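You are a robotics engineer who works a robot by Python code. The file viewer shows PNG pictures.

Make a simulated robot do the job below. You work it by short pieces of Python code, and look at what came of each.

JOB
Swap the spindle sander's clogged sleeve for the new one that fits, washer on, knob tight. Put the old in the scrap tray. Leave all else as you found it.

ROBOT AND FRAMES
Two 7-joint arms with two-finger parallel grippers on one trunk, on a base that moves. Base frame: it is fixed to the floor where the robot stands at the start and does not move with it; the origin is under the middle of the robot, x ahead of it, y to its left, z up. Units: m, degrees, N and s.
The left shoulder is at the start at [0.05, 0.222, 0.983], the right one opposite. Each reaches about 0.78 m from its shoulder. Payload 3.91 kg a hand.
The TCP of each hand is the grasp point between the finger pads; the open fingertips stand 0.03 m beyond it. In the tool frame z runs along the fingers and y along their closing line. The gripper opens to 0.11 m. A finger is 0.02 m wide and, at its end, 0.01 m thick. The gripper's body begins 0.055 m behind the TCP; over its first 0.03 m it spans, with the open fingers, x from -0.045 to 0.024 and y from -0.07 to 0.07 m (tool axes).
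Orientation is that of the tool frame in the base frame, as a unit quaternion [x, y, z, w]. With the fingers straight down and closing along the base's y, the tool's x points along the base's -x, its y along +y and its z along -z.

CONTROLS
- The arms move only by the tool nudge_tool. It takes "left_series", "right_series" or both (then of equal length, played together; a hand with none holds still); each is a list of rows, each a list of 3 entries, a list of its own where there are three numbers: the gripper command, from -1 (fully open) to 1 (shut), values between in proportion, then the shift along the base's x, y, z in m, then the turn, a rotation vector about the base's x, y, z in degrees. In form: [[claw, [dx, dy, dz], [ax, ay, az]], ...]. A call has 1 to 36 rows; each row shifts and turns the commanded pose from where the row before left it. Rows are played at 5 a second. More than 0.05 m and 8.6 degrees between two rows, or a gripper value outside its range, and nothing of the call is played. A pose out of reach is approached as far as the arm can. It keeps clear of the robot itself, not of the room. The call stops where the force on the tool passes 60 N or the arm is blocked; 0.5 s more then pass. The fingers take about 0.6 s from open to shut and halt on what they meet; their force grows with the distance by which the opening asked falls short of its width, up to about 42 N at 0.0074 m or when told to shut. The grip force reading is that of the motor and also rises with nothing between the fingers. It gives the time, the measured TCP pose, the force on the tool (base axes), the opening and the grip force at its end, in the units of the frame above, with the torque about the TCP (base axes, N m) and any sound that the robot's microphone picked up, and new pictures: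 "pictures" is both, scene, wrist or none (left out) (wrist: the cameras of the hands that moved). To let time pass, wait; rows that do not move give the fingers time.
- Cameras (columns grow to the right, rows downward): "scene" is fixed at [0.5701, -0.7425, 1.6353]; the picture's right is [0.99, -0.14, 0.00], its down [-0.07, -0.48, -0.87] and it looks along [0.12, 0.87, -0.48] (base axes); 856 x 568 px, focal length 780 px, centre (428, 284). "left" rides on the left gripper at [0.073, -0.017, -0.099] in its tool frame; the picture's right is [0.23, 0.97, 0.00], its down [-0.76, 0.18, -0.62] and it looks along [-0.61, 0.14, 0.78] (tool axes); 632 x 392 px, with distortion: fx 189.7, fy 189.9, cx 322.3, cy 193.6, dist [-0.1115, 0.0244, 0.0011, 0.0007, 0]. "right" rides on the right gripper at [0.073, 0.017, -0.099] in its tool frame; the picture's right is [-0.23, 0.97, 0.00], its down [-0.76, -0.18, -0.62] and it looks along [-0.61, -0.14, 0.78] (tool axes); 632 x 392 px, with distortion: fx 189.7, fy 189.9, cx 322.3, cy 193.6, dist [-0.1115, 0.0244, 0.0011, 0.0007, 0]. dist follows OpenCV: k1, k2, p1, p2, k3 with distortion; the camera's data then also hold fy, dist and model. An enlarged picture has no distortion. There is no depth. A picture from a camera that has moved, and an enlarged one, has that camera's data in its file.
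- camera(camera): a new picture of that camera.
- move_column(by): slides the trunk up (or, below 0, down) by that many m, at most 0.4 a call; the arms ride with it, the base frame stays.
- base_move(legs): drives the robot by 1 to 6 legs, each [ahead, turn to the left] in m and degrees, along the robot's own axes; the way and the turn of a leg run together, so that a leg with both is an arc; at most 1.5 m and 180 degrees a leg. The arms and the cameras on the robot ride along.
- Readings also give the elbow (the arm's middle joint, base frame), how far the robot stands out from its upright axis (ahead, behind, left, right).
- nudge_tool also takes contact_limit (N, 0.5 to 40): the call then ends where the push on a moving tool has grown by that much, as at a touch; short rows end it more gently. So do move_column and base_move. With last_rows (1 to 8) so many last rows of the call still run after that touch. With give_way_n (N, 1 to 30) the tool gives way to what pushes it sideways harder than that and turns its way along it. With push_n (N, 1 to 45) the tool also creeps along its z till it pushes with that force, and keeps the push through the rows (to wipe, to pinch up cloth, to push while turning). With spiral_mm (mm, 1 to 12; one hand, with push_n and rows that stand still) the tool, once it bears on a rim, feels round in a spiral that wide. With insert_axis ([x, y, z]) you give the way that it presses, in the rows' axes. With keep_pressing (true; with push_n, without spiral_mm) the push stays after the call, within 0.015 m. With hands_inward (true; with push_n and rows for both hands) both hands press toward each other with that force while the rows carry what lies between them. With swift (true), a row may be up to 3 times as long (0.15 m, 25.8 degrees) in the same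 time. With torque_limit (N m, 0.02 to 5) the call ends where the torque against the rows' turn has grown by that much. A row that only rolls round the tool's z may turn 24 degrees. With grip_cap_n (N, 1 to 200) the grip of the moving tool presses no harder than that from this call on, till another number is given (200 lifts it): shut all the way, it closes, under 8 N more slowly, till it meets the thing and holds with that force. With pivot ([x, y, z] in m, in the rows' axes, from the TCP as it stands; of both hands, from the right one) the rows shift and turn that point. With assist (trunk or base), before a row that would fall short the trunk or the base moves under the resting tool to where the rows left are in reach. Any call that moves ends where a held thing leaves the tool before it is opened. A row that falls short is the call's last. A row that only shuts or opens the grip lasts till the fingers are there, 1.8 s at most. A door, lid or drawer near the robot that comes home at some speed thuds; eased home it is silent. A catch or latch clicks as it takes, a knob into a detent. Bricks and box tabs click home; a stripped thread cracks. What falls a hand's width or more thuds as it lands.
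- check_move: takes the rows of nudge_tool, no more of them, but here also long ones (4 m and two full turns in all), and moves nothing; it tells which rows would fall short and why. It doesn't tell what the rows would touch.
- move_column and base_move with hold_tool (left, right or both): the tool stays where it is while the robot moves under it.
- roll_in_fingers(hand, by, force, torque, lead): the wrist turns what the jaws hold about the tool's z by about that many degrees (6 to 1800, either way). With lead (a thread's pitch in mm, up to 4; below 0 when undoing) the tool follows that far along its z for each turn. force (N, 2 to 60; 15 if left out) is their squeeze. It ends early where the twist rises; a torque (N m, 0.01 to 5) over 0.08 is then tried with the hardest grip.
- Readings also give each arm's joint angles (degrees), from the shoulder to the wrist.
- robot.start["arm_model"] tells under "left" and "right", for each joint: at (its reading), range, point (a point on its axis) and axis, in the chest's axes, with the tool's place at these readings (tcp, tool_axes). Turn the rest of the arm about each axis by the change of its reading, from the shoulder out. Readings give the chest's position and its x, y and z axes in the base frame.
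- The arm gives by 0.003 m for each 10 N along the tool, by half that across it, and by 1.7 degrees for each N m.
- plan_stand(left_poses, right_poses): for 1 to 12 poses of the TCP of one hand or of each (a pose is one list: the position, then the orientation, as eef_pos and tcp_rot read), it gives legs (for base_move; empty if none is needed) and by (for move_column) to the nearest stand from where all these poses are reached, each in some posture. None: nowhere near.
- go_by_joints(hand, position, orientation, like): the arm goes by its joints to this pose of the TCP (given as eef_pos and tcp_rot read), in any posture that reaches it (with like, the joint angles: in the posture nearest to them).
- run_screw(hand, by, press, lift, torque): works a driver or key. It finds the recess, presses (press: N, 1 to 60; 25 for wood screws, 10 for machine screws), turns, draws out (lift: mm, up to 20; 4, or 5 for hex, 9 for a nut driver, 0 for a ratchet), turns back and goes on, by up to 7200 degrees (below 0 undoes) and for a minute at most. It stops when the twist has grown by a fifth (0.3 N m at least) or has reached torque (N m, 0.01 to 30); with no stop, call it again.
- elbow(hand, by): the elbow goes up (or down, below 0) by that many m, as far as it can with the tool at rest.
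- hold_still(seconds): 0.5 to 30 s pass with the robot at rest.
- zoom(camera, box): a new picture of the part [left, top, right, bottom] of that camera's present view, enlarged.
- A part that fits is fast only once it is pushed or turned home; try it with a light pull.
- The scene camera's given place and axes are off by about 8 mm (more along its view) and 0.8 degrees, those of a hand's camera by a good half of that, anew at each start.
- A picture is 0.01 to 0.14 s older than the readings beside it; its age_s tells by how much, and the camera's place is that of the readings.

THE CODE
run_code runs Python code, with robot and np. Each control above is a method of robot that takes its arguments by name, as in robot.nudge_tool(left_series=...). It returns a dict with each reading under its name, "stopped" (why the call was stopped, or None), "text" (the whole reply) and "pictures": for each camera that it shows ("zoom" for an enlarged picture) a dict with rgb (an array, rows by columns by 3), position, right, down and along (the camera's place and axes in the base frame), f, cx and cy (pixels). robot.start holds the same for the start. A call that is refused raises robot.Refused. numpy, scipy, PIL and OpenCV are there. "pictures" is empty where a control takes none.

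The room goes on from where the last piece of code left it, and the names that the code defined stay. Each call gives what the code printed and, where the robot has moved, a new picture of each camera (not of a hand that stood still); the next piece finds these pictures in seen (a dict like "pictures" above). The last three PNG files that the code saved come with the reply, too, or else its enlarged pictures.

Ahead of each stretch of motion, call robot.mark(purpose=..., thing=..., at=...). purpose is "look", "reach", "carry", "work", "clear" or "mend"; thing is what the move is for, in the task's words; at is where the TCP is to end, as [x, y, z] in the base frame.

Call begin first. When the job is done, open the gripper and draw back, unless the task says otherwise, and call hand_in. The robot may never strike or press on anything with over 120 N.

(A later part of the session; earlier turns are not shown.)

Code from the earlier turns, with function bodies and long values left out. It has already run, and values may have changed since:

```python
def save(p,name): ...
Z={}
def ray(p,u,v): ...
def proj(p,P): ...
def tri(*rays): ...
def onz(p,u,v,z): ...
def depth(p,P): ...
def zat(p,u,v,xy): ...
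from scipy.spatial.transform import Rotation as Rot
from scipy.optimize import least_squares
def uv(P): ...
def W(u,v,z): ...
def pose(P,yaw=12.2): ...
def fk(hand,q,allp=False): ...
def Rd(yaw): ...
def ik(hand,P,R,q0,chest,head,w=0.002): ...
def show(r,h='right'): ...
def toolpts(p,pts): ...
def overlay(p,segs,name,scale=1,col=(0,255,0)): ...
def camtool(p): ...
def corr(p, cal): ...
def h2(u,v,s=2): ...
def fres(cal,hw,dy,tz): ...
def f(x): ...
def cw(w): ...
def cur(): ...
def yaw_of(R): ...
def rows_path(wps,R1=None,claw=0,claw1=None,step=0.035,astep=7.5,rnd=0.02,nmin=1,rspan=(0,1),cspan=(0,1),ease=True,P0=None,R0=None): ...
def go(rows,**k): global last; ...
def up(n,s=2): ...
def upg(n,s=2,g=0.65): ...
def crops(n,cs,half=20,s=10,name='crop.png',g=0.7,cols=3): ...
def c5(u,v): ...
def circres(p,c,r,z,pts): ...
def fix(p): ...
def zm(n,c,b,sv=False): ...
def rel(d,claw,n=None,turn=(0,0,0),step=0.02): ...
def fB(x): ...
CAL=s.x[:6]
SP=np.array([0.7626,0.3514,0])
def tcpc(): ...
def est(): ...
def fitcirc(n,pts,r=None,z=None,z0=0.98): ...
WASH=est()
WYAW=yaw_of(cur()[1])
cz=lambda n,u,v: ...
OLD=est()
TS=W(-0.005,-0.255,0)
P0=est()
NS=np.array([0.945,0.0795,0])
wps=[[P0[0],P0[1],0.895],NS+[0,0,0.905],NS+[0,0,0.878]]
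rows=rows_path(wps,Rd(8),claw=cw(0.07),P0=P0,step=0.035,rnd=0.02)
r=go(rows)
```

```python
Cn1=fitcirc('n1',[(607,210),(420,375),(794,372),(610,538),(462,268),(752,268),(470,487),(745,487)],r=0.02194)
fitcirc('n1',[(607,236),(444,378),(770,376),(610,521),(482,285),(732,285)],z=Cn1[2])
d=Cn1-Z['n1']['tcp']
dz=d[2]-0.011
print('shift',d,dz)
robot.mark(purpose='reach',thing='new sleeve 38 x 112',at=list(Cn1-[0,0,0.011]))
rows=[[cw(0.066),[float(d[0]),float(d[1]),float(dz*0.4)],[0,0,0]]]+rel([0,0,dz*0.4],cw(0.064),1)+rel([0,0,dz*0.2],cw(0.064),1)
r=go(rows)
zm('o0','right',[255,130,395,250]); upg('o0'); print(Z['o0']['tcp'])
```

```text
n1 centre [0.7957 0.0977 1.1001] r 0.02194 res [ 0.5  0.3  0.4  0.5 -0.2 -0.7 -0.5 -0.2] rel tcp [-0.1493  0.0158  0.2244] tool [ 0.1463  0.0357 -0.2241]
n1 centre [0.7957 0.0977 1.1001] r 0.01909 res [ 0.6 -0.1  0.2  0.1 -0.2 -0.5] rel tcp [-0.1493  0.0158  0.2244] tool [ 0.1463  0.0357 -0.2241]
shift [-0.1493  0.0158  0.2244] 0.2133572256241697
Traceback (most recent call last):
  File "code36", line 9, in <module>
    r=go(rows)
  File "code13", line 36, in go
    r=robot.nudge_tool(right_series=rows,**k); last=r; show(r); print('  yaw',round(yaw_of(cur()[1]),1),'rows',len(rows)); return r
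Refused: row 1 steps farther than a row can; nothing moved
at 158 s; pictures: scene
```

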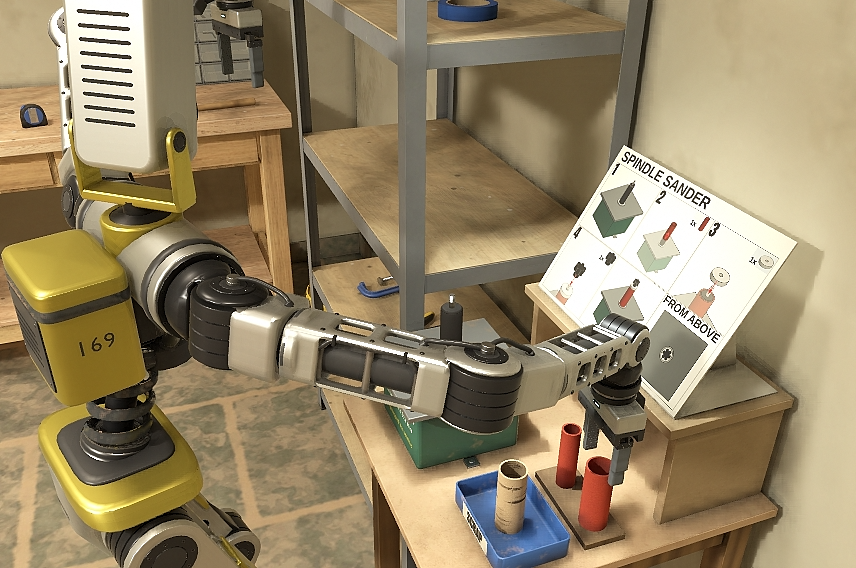

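```python
Cn1=fitcirc('n1',[(607,210),(420,375),(794,372),(610,538),(462,268),(752,268),(470,487),(745,487)],r=0.02194,z0=0.84)
fitcirc('n1',[(607,236),(444,378),(770,376),(610,521),(482,285),(732,285)],z=Cn1[2])
d=Cn1-Z['n1']['tcp']
dz=d[2]-0.011
print('shift',d,dz)
assert np.linalg.norm(d[:2])<0.008 and -0.055<dz<-0.035
robot.mark(purpose='reach',thing='new sleeve 38 x 112',at=list(Cn1-[0,0,0.011]))
rows=[[cw(0.066),[float(d[0]),float(d[1]),float(dz*0.4)],[0,0,0]]]+rel([0,0,dz*0.4],cw(0.066),1)+rel([0,0,dz*0.2],cw(0.066),1)
r=go(rows)
zm('o0','right',[255,130,395,250]); upg('o0'); print(Z['o0']['tcp'])
```

```text
n1 centre [0.9433 0.0825 0.8434] r 0.02194 res [-0.5 -0.3 -0.4 -0.5  0.2  0.7  0.5  0.2] rel tcp [-0.0017  0.0006 -0.0324] tool [0.0015 0.001  0.0324]
n1 centre [0.9434 0.0825 0.8434] r 0.01909 res [-0.6  0.1 -0.2 -0.1  0.2  0.5] rel tcp [-0.0016  0.0006 -0.0324] tool [0.0014 0.001  0.0324]
shift [-0.0017  0.0006 -0.0324] -0.043355979885387294
stopped None t 158.6
  eef_pos [0.9434, 0.0812, 0.8349]
  tcp_rot [-0.071, 0.997, -0.002, -0.002]
  contact_force [-0.4, 0.6, 0.0]
  ft_torque [0.03, 0.01, -0.02]
  grip_width 0.0663
  grasp_force 0.0
  joint angles [76.8, 55.5, -96.2, 62.6, -89.0, 71.7, -150.3]
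  elbow [0.7162, -0.0693, 1.1154]
  base [0.2867, 0.2048, 30.8] chest [0.2862, 0.2067, 1.1608]
  yaw 8.1 rows 3
[0.9432 0.0819 0.8339]
at 159 s; pictures: scene, right, o0.png
```

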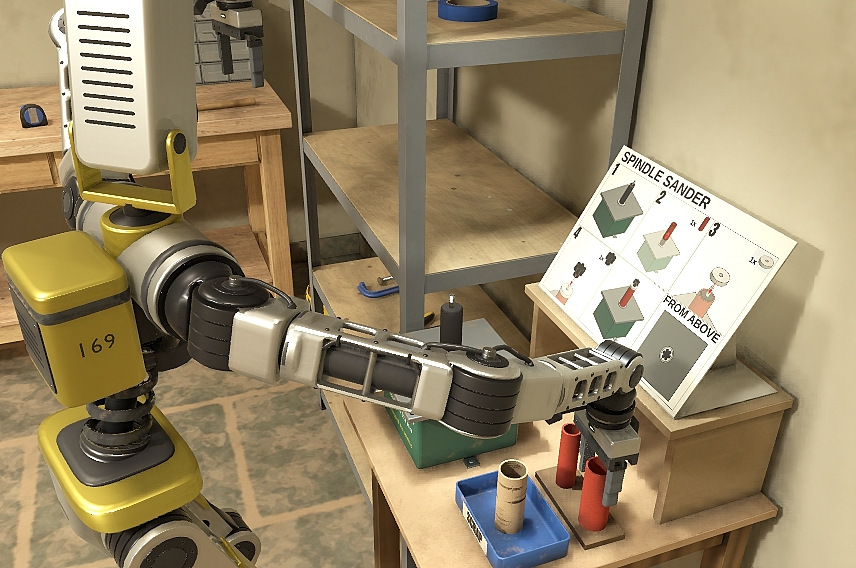

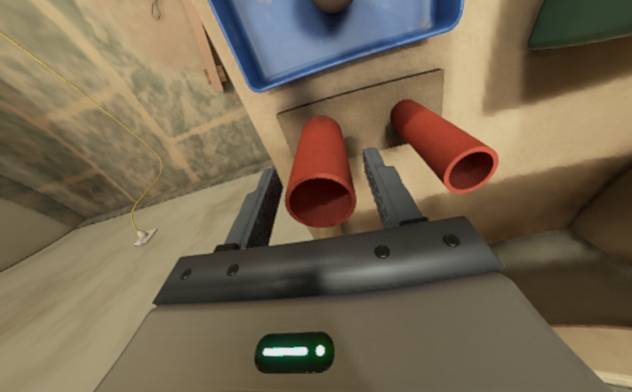

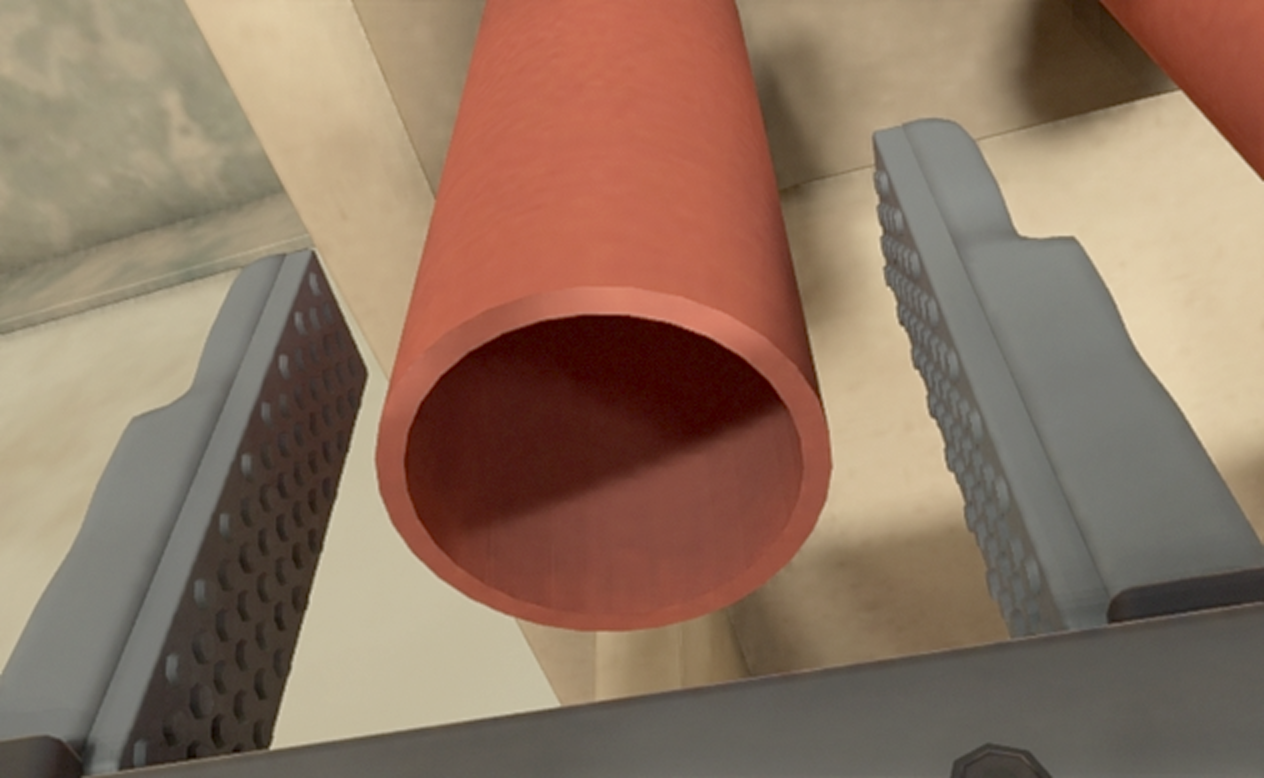

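```python
r=go([[1,[0,0,0],[0,0,0]]],grip_cap_n=28)
assert 0.040<r['right_grip_width']<0.046
zm('o1','right',[255,95,395,250])
P0=est(); R0_=cur()[1]
wps=[[P0[0],P0[1],0.975],W(0.05,-0.13,1.10),SP+[0,0,1.135],SP+[0,0,1.112]]
rows=rows_path(wps,Rot.from_euler('z',-18,degrees=True)*R0_,claw=1,P0=P0,step=0.04,rnd=0.025,rspan=(0.3,0.8))
rows=[[1,list(np.array(rows[0][1])*0.35),[0,0,0]],[1,list(np.array(rows[0][1])*0.65),[0,0,0]]]+rows[1:]
print(robot.check_move(right_series=rows)['text'])
print(np.cumsum([x[1] for x in rows],0)+P0)
robot.mark(purpose='carry',thing='new sleeve 38 x 112',at=list(SP+[0,0,1.112]))
r=go(rows)
zm('p1','right',[255,95,395,250]); zm('p2','right',[285,75,360,150]); upg('p1'); upg('p2'); print(Z['p1']['tcp'])
zm('p3','scene',[410,255,500,375],True)
```

```text
stopped None t 159.9
  eef_pos [0.9435, 0.0817, 0.8351]
  tcp_rot [-0.071, 0.997, -0.002, -0.002]
  contact_force [0.0, -0.3, -0.3]
  ft_torque [0.01, 0.01, -0.04]
  grip_width 0.0429
  grasp_force 24.5
  joint angles [76.8, 55.5, -96.1, 62.5, -89.0, 71.7, -150.3]
  elbow [0.7162, -0.0693, 1.1154]
  base [0.2867, 0.2048, 30.8] chest [0.2862, 0.2068, 1.1608]
  yaw 8.1 rows 1
every row is in reach
[[0.9434 0.082  0.8409]
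 [0.9434 0.082  0.8525]
 [0.9434 0.082  0.8752]
 [0.9434 0.082  0.902 ]
 [0.9434 0.082  0.9323]
 [0.9422 0.0839 0.9652]
 [0.9297 0.1024 0.9916]
 [0.9125 0.1278 1.0123]
 [0.8949 0.1538 1.0335]
 [0.8772 0.1801 1.0549]
 [0.8596 0.2061 1.0761]
 [0.8421 0.2321 1.0957]
 [0.8236 0.2598 1.1073]
 [0.8058 0.2866 1.1154]
 [0.7895 0.311  1.1228]
 [0.7751 0.3327 1.1293]
 [0.7633 0.3503 1.1297]
 [0.7626 0.3514 1.112 ]]
stopped None t 164.0
  eef_pos [0.7614, 0.3511, 1.1099]
  tcp_rot [0.084, 0.996, -0.002, 0.0]
  contact_force [0.0, -0.3, -0.4]
  ft_torque [0.01, -0.01, -0.03]
  grip_width 0.0428
  grasp_force 24.2
  joint angles [106.9, 27.6, -89.3, 82.7, -76.0, 100.6, -83.2]
  elbow [0.7283, 0.0716, 1.2438]
  base [0.2868, 0.2048, 30.8] chest [0.2855, 0.2063, 1.1646]
  yaw -9.6 rows 18
[0.7624 0.3507 1.1102]
at 164 s; pictures: scene, right, p1.png, p2.png, p3.png
```

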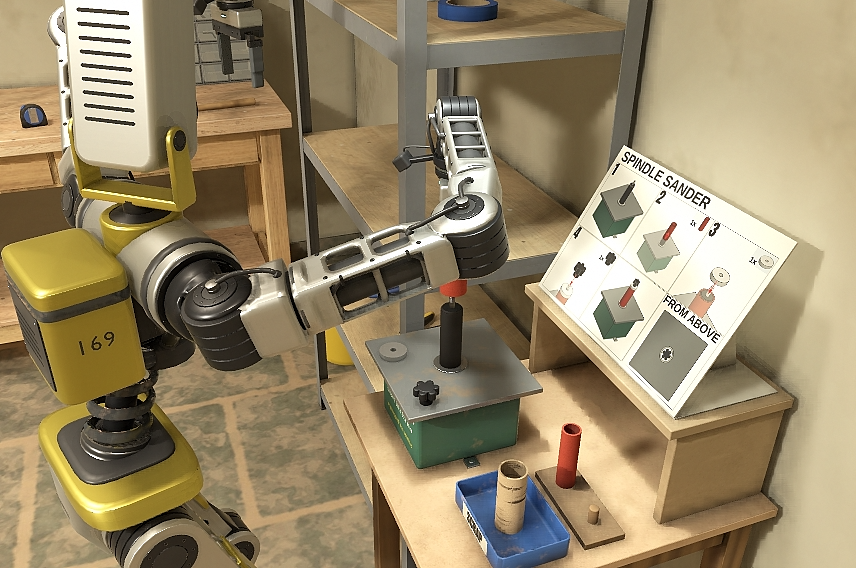

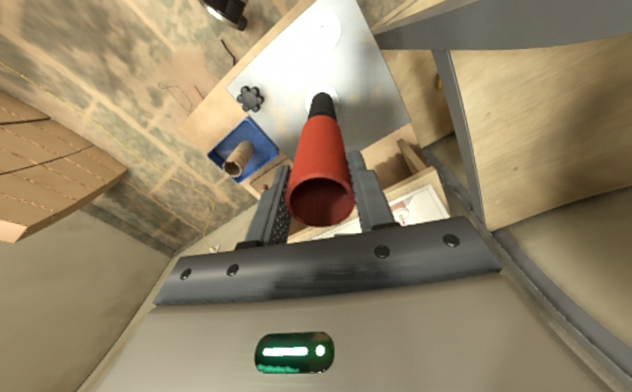

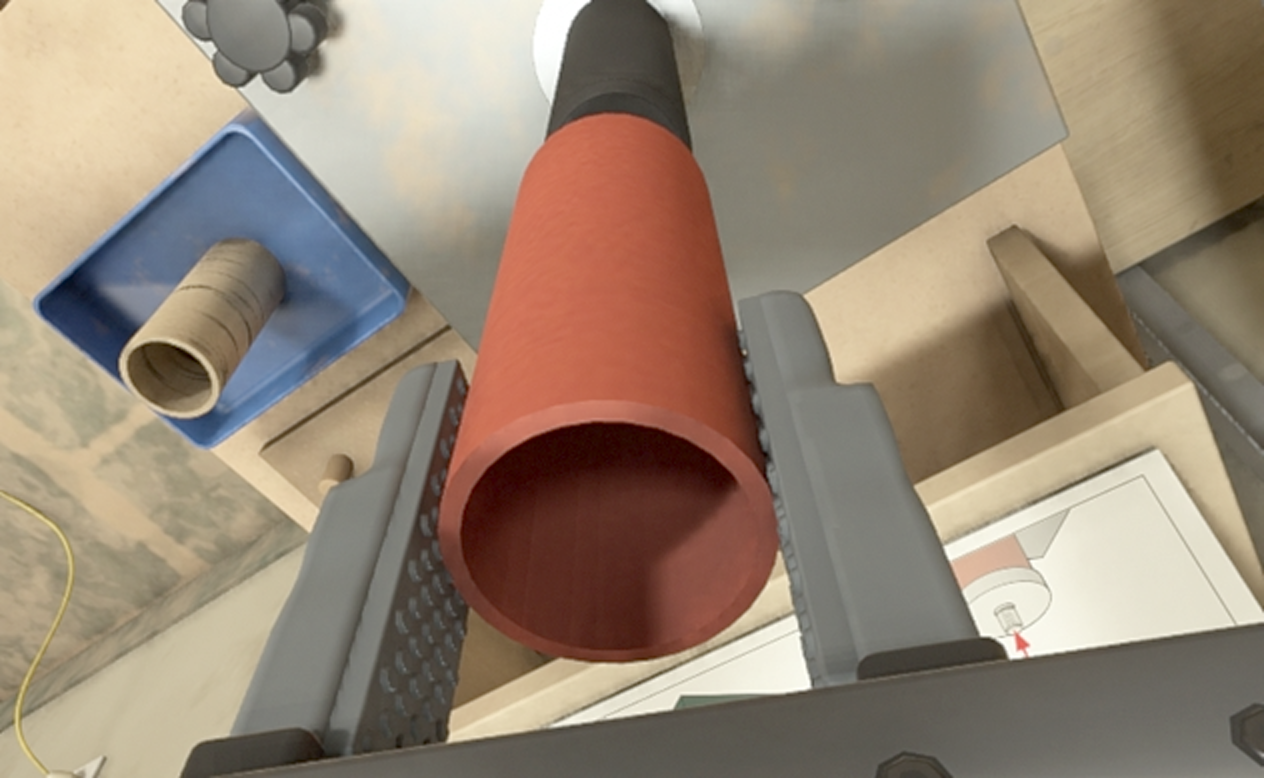

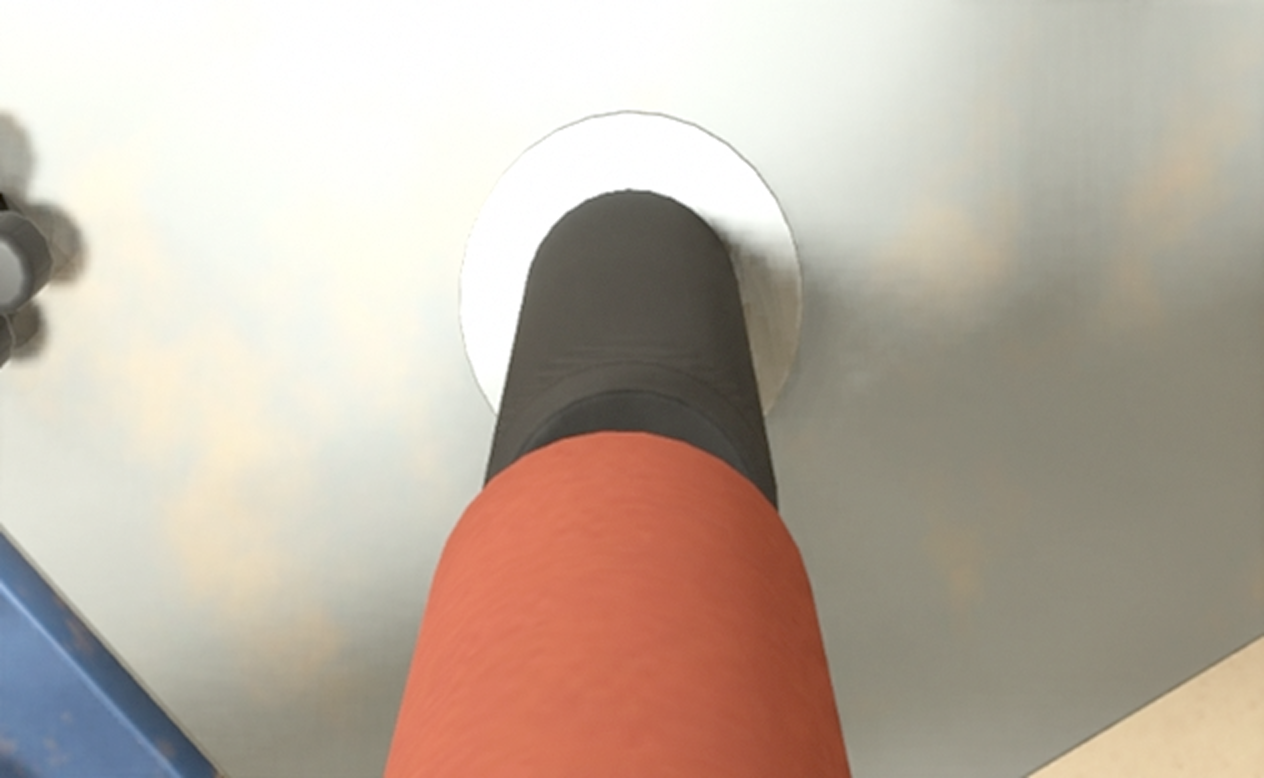

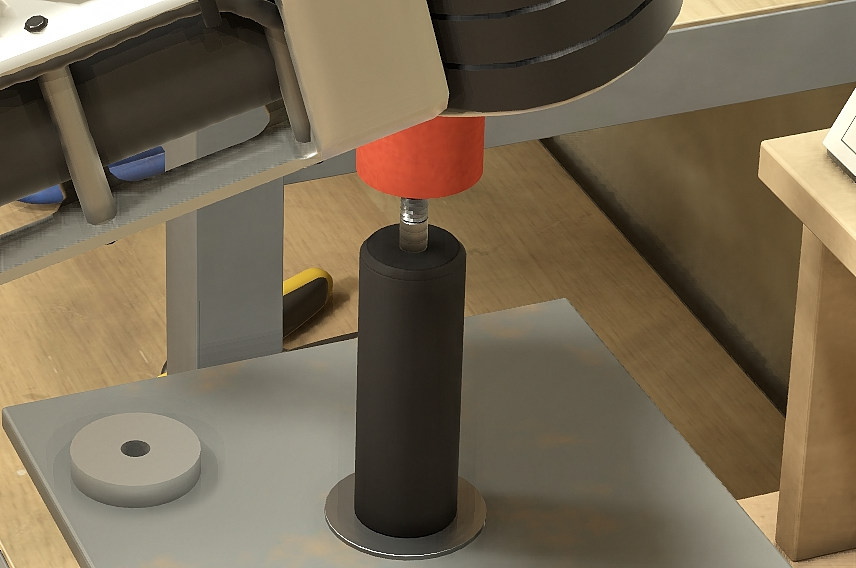

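```python
top=fitcirc('p1',[(608,400),(440,530),(778,528),(610,661),(487,442),(730,442),(490,622),(730,618)],r=0.022,z0=1.118)
def fitc2(n,pts,r,z):
    p=corr(Z[n],CAL); pts=[h2(*x) for x in pts]
    s=least_squares(lambda x: circres(p,x,r,z,pts),p['tcp'][:2],x_scale=0.001)
    print(n,'centre',s.x,'z',round(z,4),'res',np.round(s.fun,1),'rel',s.x-p['tcp'][:2]); return s.x
bot=fitc2('p2',[(615,431),(490,480),(740,470),(445,545),(795,540)],0.022,top[2]-0.112)
ring=fitc2('p2',[(630,111),(459,295),(802,290),(497,412),(767,413),(520,157),(740,155)],0.030,0.860)
dr=fitc2('p2',[(632,189),(535,255),(730,255),(570,210),(695,210)],0.0187,0.8615)
dt=fitc2('p2',[(630,362),(560,381),(705,385)],0.0187,0.968)
# silhouettes: tangent planes give the sideways place of each axis
def silh(n,pts,r,z0=None):
    p=corr(Z[n],CAL)
    def f(c):
        out=[]
        for px in pts:
            o,d=ray(p,*h2(*px)); d2=d[:2]/np.linalg.norm(d[:2]); e=c-o[:2]
            out.append((abs(d2[0]*e[1]-d2[1]*e[0])-r)*1000)
        return out
    s=least_squares(f,p['tcp'][:2],x_scale=0.001); print('silh',s.x,np.round(s.fun,2)); return s.x
silh('p2',[(500,413),(485,483),(767,413),(778,505),(528,275),(737,275)],0.0187)
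silh('p2',[(437,575),(385,775),(805,575),(850,775)],0.022)
```

```text
p1 centre [0.7651 0.3496 1.1159] r 0.022 res [ 1.3 -0.6  0.   1.5 -0.8 -0.1  0.2 -1.4] rel tcp [ 0.0027 -0.0011  0.0057] tool [-0.0028 -0.0006 -0.0057]
p2 centre [0.7646 0.3499] z 1.0039 res [ 0.2  0.3  0.4 -0.8 -0.9] rel [ 0.0022 -0.0008]
p2 centre [0.7631 0.3515] z 0.86 res [ 0.  -0.1 -0.8 -1.4 -0.5 -0.6 -0.6] rel [0.0007 0.0008]
p2 centre [0.7629 0.3518] z 0.8615 res [-0.2  0.1  0.1  0.1  0.1] rel [0.0005 0.0011]
p2 centre [0.7637 0.3511] z 0.968 res [ 0.4 -0.2 -0.2] rel [0.0013 0.0004]
silh [0.7626 0.3519] [-0.04  0.05  0.43 -0.42 -0.03 -0.01]
silh [0.7657 0.3493] [-0.18  0.18 -0.18  0.17]
at 164 s; pictures: none, as the robot has not moved
```

```python
robot.mark(purpose='carry',thing='new sleeve 38 x 112',at=[0.7603,0.3527,0.966])
r=go([[1,[-0.0017,0.0018,-0.014],[0,0,0]],[1,[0,0,-0.012],[0,0,0]]])
zm('q2','right',[285,75,360,150]); upg('q2'); print(Z['q2']['tcp'])
zm('q3','scene',[410,270,500,375],True)
```

```text
stopped None t 164.8
  eef_pos [0.7603, 0.3525, 1.0837]
  tcp_rot [0.084, 0.996, -0.003, 0.0]
  contact_force [0.2, 0.6, -0.2]
  ft_torque [-0.01, 0.02, -0.02]
  grip_width 0.0428
  grasp_force 23.8
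  joint angles [104.4, 28.1, -90.2, 84.8, -77.9, 97.9, -82.2]
  elbow [0.7312, 0.0706, 1.2359]
  base [0.2867, 0.2048, 30.8] chest [0.2856, 0.2063, 1.1646]
  yaw -9.6 rows 2
[0.7587 0.3534 1.0836]
at 165 s; pictures: scene, right, q2.png, q3.png
```

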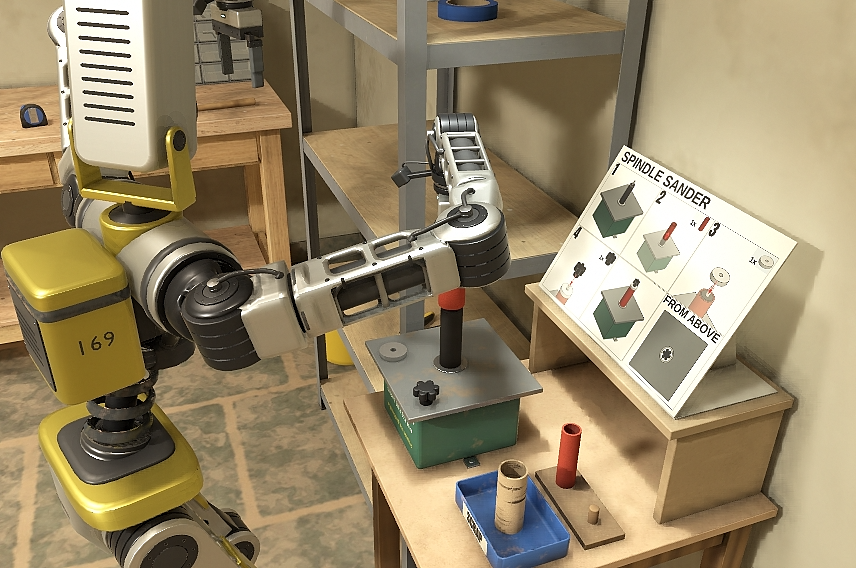

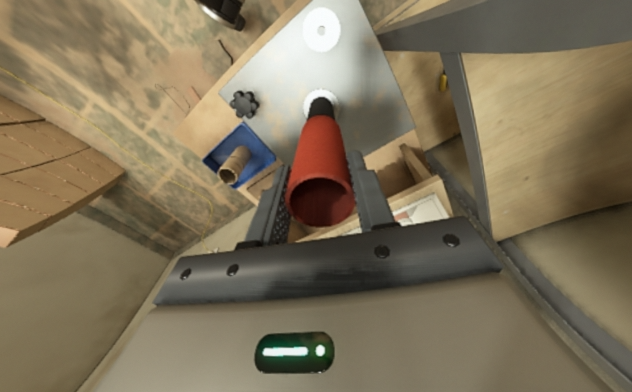

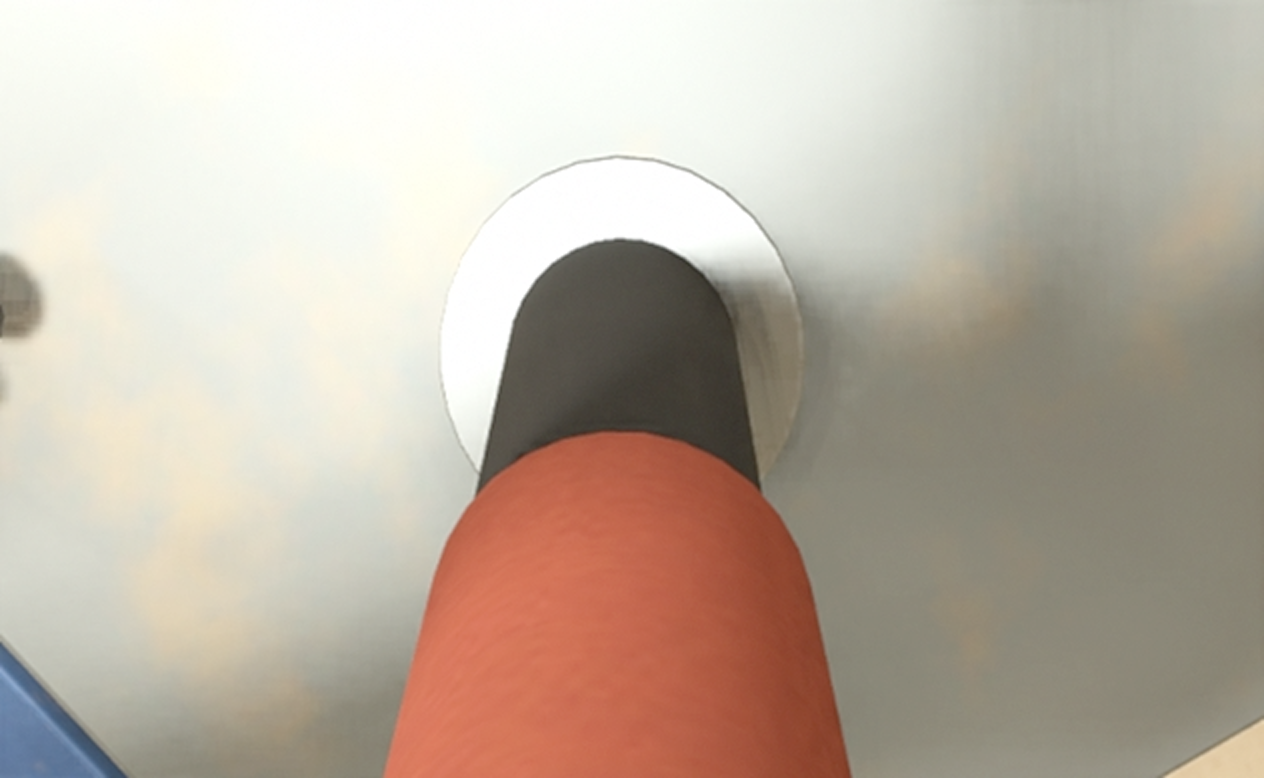

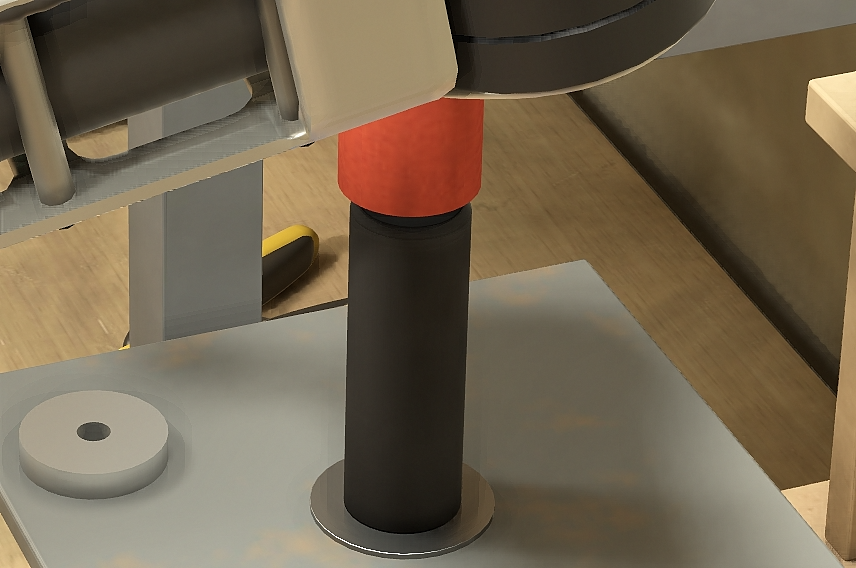

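```python
robot.mark(purpose='work',thing='new sleeve 38 x 112',at=[0.7603,0.3527,0.966])
rows=[[1,[0.0004,0,-0.005],[0,0,0]]]+rel([0,0,-0.105],1,21)+rel([0,0,-0.015],1,6)
r=go(rows,contact_limit=10)
zm('r1','right',[255,95,395,250]); upg('r1'); print(Z['r1']['tcp'])
zm('r3','scene',[410,270,500,385],True)
```

```text
stopped None t 170.7
  eef_pos [0.7605, 0.3517, 0.9638]
  tcp_rot [0.085, 0.996, -0.002, 0.0]
  contact_force [-0.1, -3.8, 6.6]
  ft_torque [-0.03, 0.06, -0.06]
  grip_width 0.0421
  grasp_force 22.6
  joint angles [93.5, 29.5, -96.7, 88.7, -86.8, 85.3, -80.7]
  elbow [0.7395, 0.0663, 1.1768]
  base [0.2867, 0.2048, 30.8] chest [0.2846, 0.2064, 1.1646]
  yaw -9.8 rows 28
[0.7609 0.3518 0.9649]
at 171 s; pictures: scene, right, r1.png, r3.png
```

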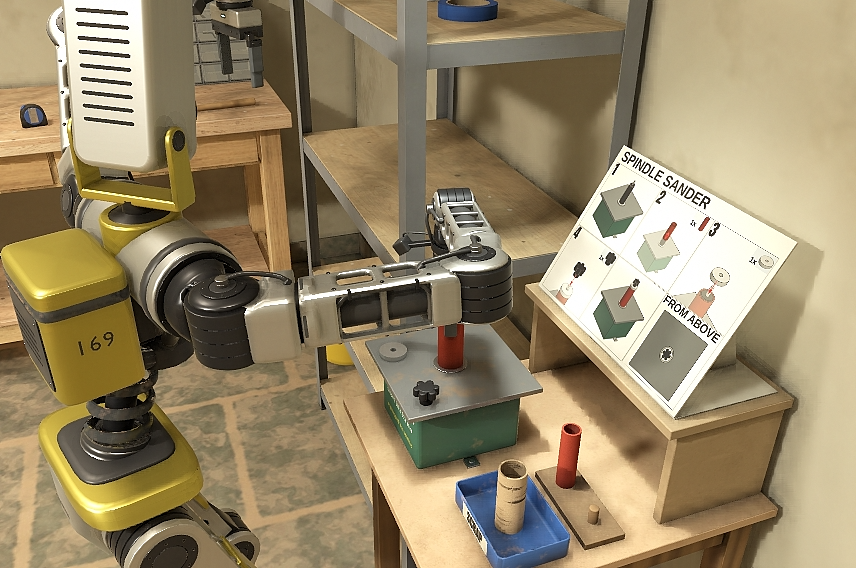

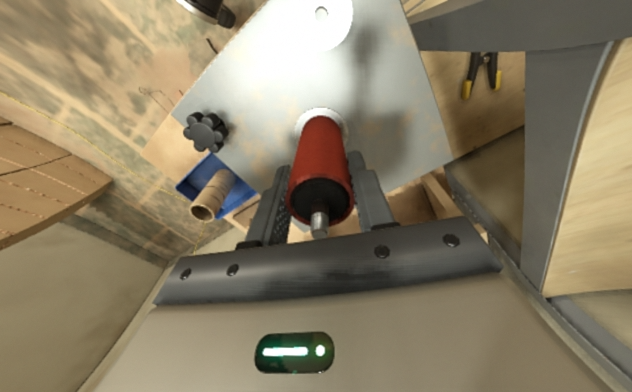

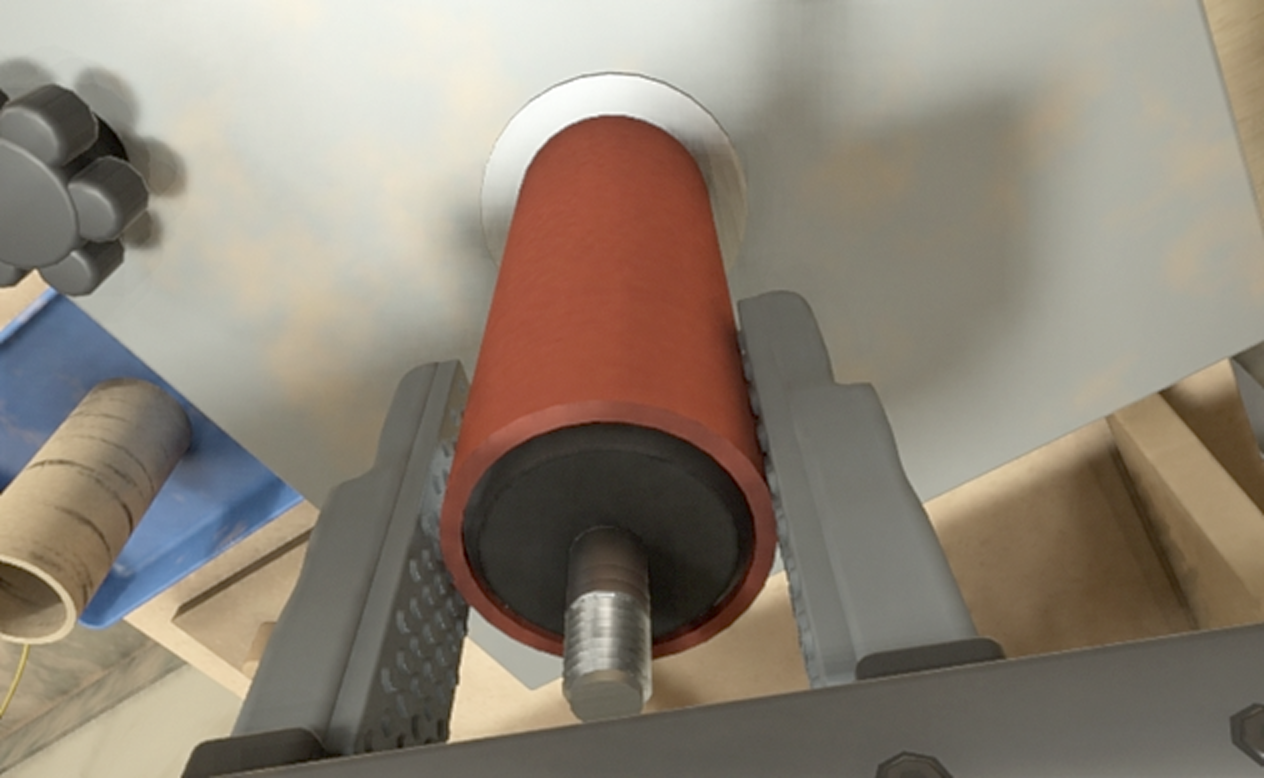

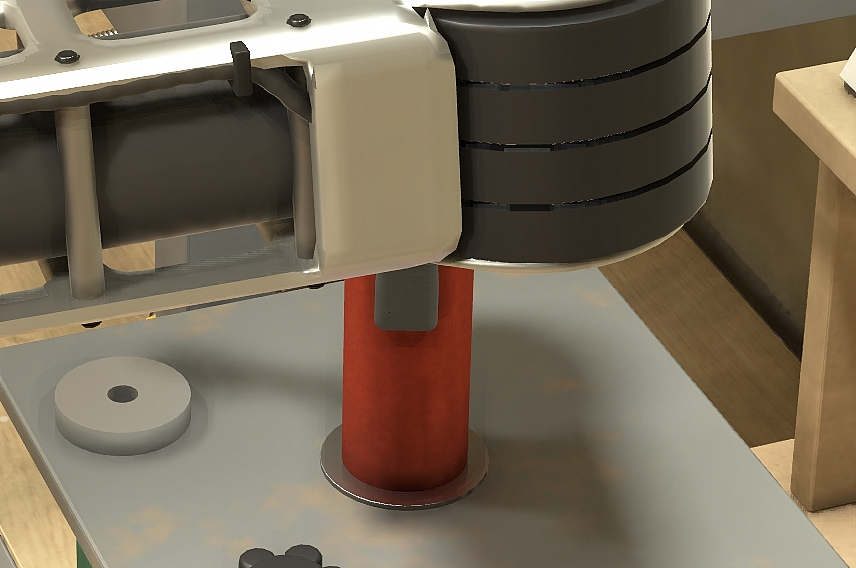

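```python
robot.mark(purpose='clear',thing='new sleeve 38 x 112',at=list(est()))
r=go([[cw(0.07),[0,0,0.002],[0,0,0]]])
P0=est(); xd=cur()[1].apply([1,0,0])
wps=[P0+xd*0.045+[0,0,0.022],WASH+[0,0,0.075],WASH+[0,0,0.016]]
rows=rows_path(wps,Rd(WYAW),claw=cw(0.07),P0=P0,step=0.03,rnd=0.025,rspan=(0.25,0.8))
print(robot.check_move(right_series=rows)['text'])
robot.mark(purpose='reach',thing='washer',at=list(WASH))
r=go(rows)
zm('s1','right',[265,110,385,225]); upg('s1'); print(Z['s1']['tcp'])
```

```text
stopped None t 171.5
  eef_pos [0.7607, 0.352, 0.9626]
  tcp_rot [0.085, 0.996, -0.002, 0.0]
  contact_force [0.8, 0.0, 0.3]
  ft_torque [0.0, -0.02, 0.01]
  grip_width 0.0705
  grasp_force 0.1
  joint angles [93.3, 29.4, -96.8, 88.8, -86.9, 85.2, -80.6]
  elbow [0.7361, 0.0664, 1.1755]
  base [0.2867, 0.2048, 30.8] chest [0.2859, 0.208, 1.1636]
  yaw -9.8 rows 1
every row is in reach
stopped None t 173.3
  eef_pos [0.6626, 0.3931, 0.91]
  tcp_rot [0.198, 0.98, 0.002, 0.0]
  contact_force [0.4, -0.6, -0.8]
  ft_torque [0.0, 0.0, 0.02]
  grip_width 0.0705
  grasp_force 0.2
  joint angles [88.9, 19.5, -100.8, 96.4, -92.4, 78.9, -49.4]
  elbow [0.7326, 0.1188, 1.1542]
  base [0.2867, 0.2048, 30.8] chest [0.2859, 0.208, 1.1637]
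  yaw -22.8 rows 7
[0.6641 0.3936 0.9093]
at 173 s; pictures: scene, right, s1.png
```

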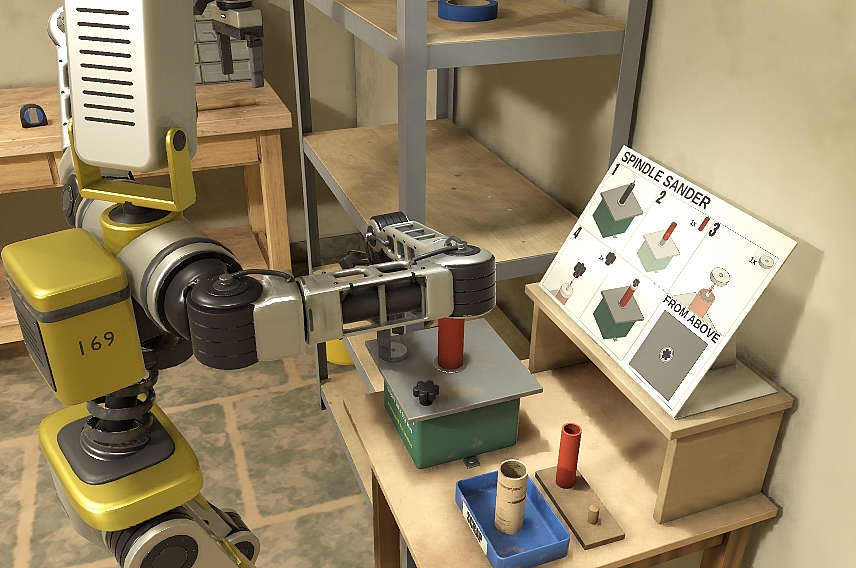

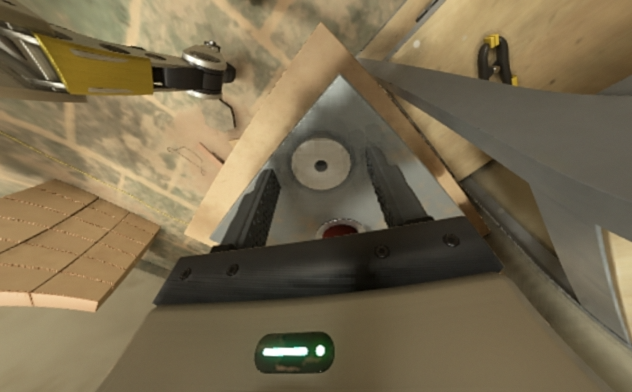

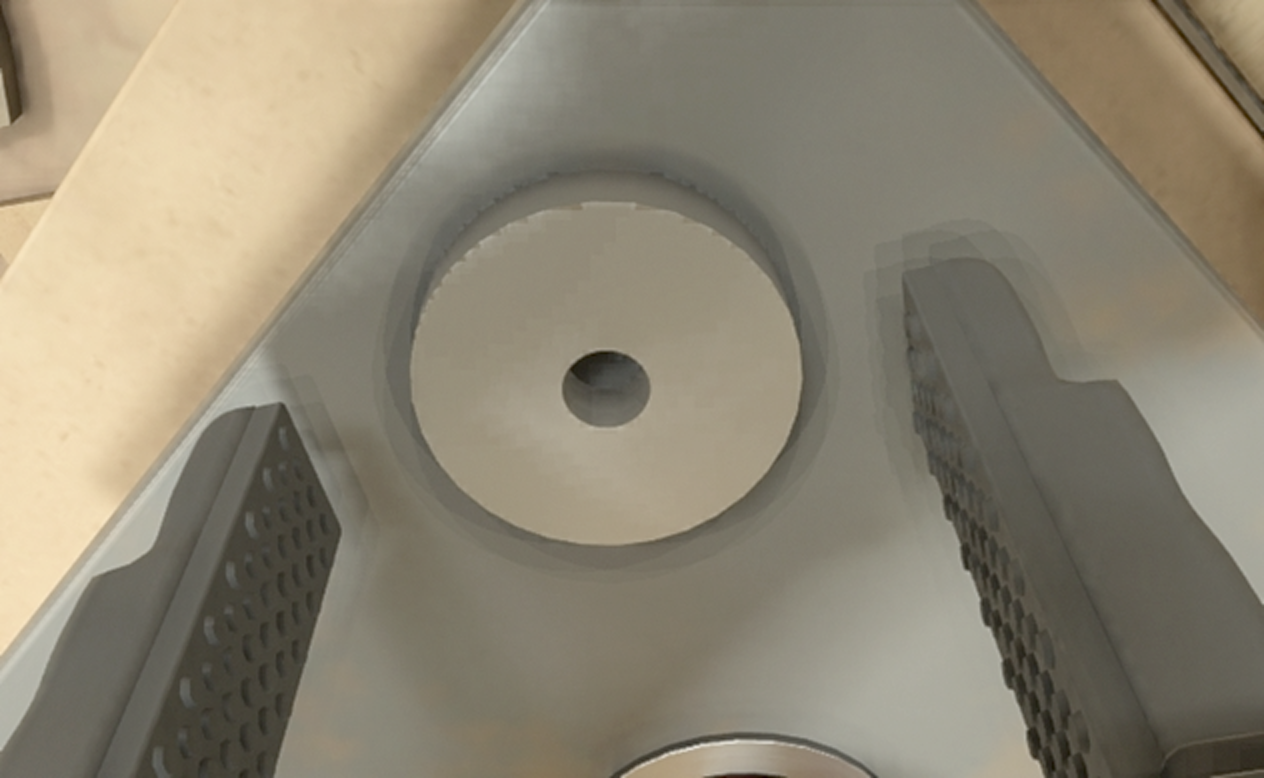

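```python
C=fitcirc('s1',[(606,202),(410,375),(802,372),(606,546),(465,253),(750,255),(470,497),(742,497)],r=0.0243,z0=0.87)
d=C-Z['s1']['tcp']; dz=d[2]+0.0230; print(d,dz)
assert np.linalg.norm(d[:2])<0.006 and -0.021<dz<-0.012
r=go([[cw(0.064),[float(d[0]),float(d[1]),float(dz*0.6)],[0,0,0]],[cw(0.064),[0,0,float(dz*0.4)],[0,0,0]]])
r=go([[1,[0,0,0],[0,0,0]]],grip_cap_n=20)
assert 0.044<r['right_grip_width']<0.05
zm('t0','right',[265,110,385,225]); upg('t0')
P0=est()
wps=[[P0[0],P0[1],0.98],W(-0.055,0.040,1.05),SP+[0,0,1.055],SP+[0,0,1.04]]
rows=rows_path(wps,None,claw=1,P0=P0,step=0.03,rnd=0.018)
robot.mark(purpose='carry',thing='washer',at=list(SP+[0,0,1.007]))
r=go(rows)
zm('t1','right',[265,110,385,225]); upg('t1'); print(Z['t1']['tcp'])
zm('t3','scene',[410,260,500,350],True)
```

```text
s1 centre [0.6667 0.3924 0.8693] r 0.0243 res [-0.5 -0.  -0.1  0.3  0.2  0.5 -0.1 -0.3] rel tcp [ 0.0027 -0.0012 -0.04  ] tool [-0.0029 -0.0002  0.04  ]
[ 0.0027 -0.0012 -0.04  ] -0.016986854627043767
stopped None t 174.2
  eef_pos [0.6671, 0.3916, 0.8914]
  tcp_rot [0.198, 0.98, 0.002, 0.001]
  contact_force [0.4, -0.3, -0.7]
  ft_torque [-0.02, 0.01, -0.01]
  grip_width 0.0646
  grasp_force 0.0
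  joint angles [87.1, 19.5, -102.0, 95.3, -94.1, 77.2, -50.0]
  elbow [0.7289, 0.1162, 1.1439]
  base [0.2867, 0.2048, 30.8] chest [0.2859, 0.2079, 1.1637]
  yaw -22.8 rows 2
stopped None t 175.6
  eef_pos [0.6672, 0.3918, 0.8912]
  tcp_rot [0.198, 0.98, 0.002, 0.001]
  contact_force [0.3, 0.2, -0.1]
  ft_torque [0.01, -0.01, 0.02]
  grip_width 0.0473
  grasp_force 19.7
  joint angles [87.1, 19.5, -101.9, 95.2, -94.1, 77.2, -50.0]
  elbow [0.7289, 0.1162, 1.1439]
  base [0.2867, 0.2048, 30.8] chest [0.2859, 0.208, 1.1637]
  yaw -22.8 rows 1
stopped None t 178.2
  eef_pos [0.7645, 0.3515, 1.0407]
  tcp_rot [0.198, 0.98, 0.002, 0.001]
  contact_force [-0.2, 0.5, -0.6]
  ft_torque [0.0, 0.01, -0.01]
  grip_width 0.0473
  grasp_force 19.8
  joint angles [100.7, 29.5, -92.5, 86.9, -80.9, 93.1, -69.0]
  elbow [0.738, 0.0647, 1.2141]
  base [0.2867, 0.2048, 30.8] chest [0.2864, 0.2072, 1.1621]
  yaw -22.8 rows 11
[0.7655 0.351  1.0416]
at 178 s; pictures: scene, right, t0.png, t1.png, t3.png
```

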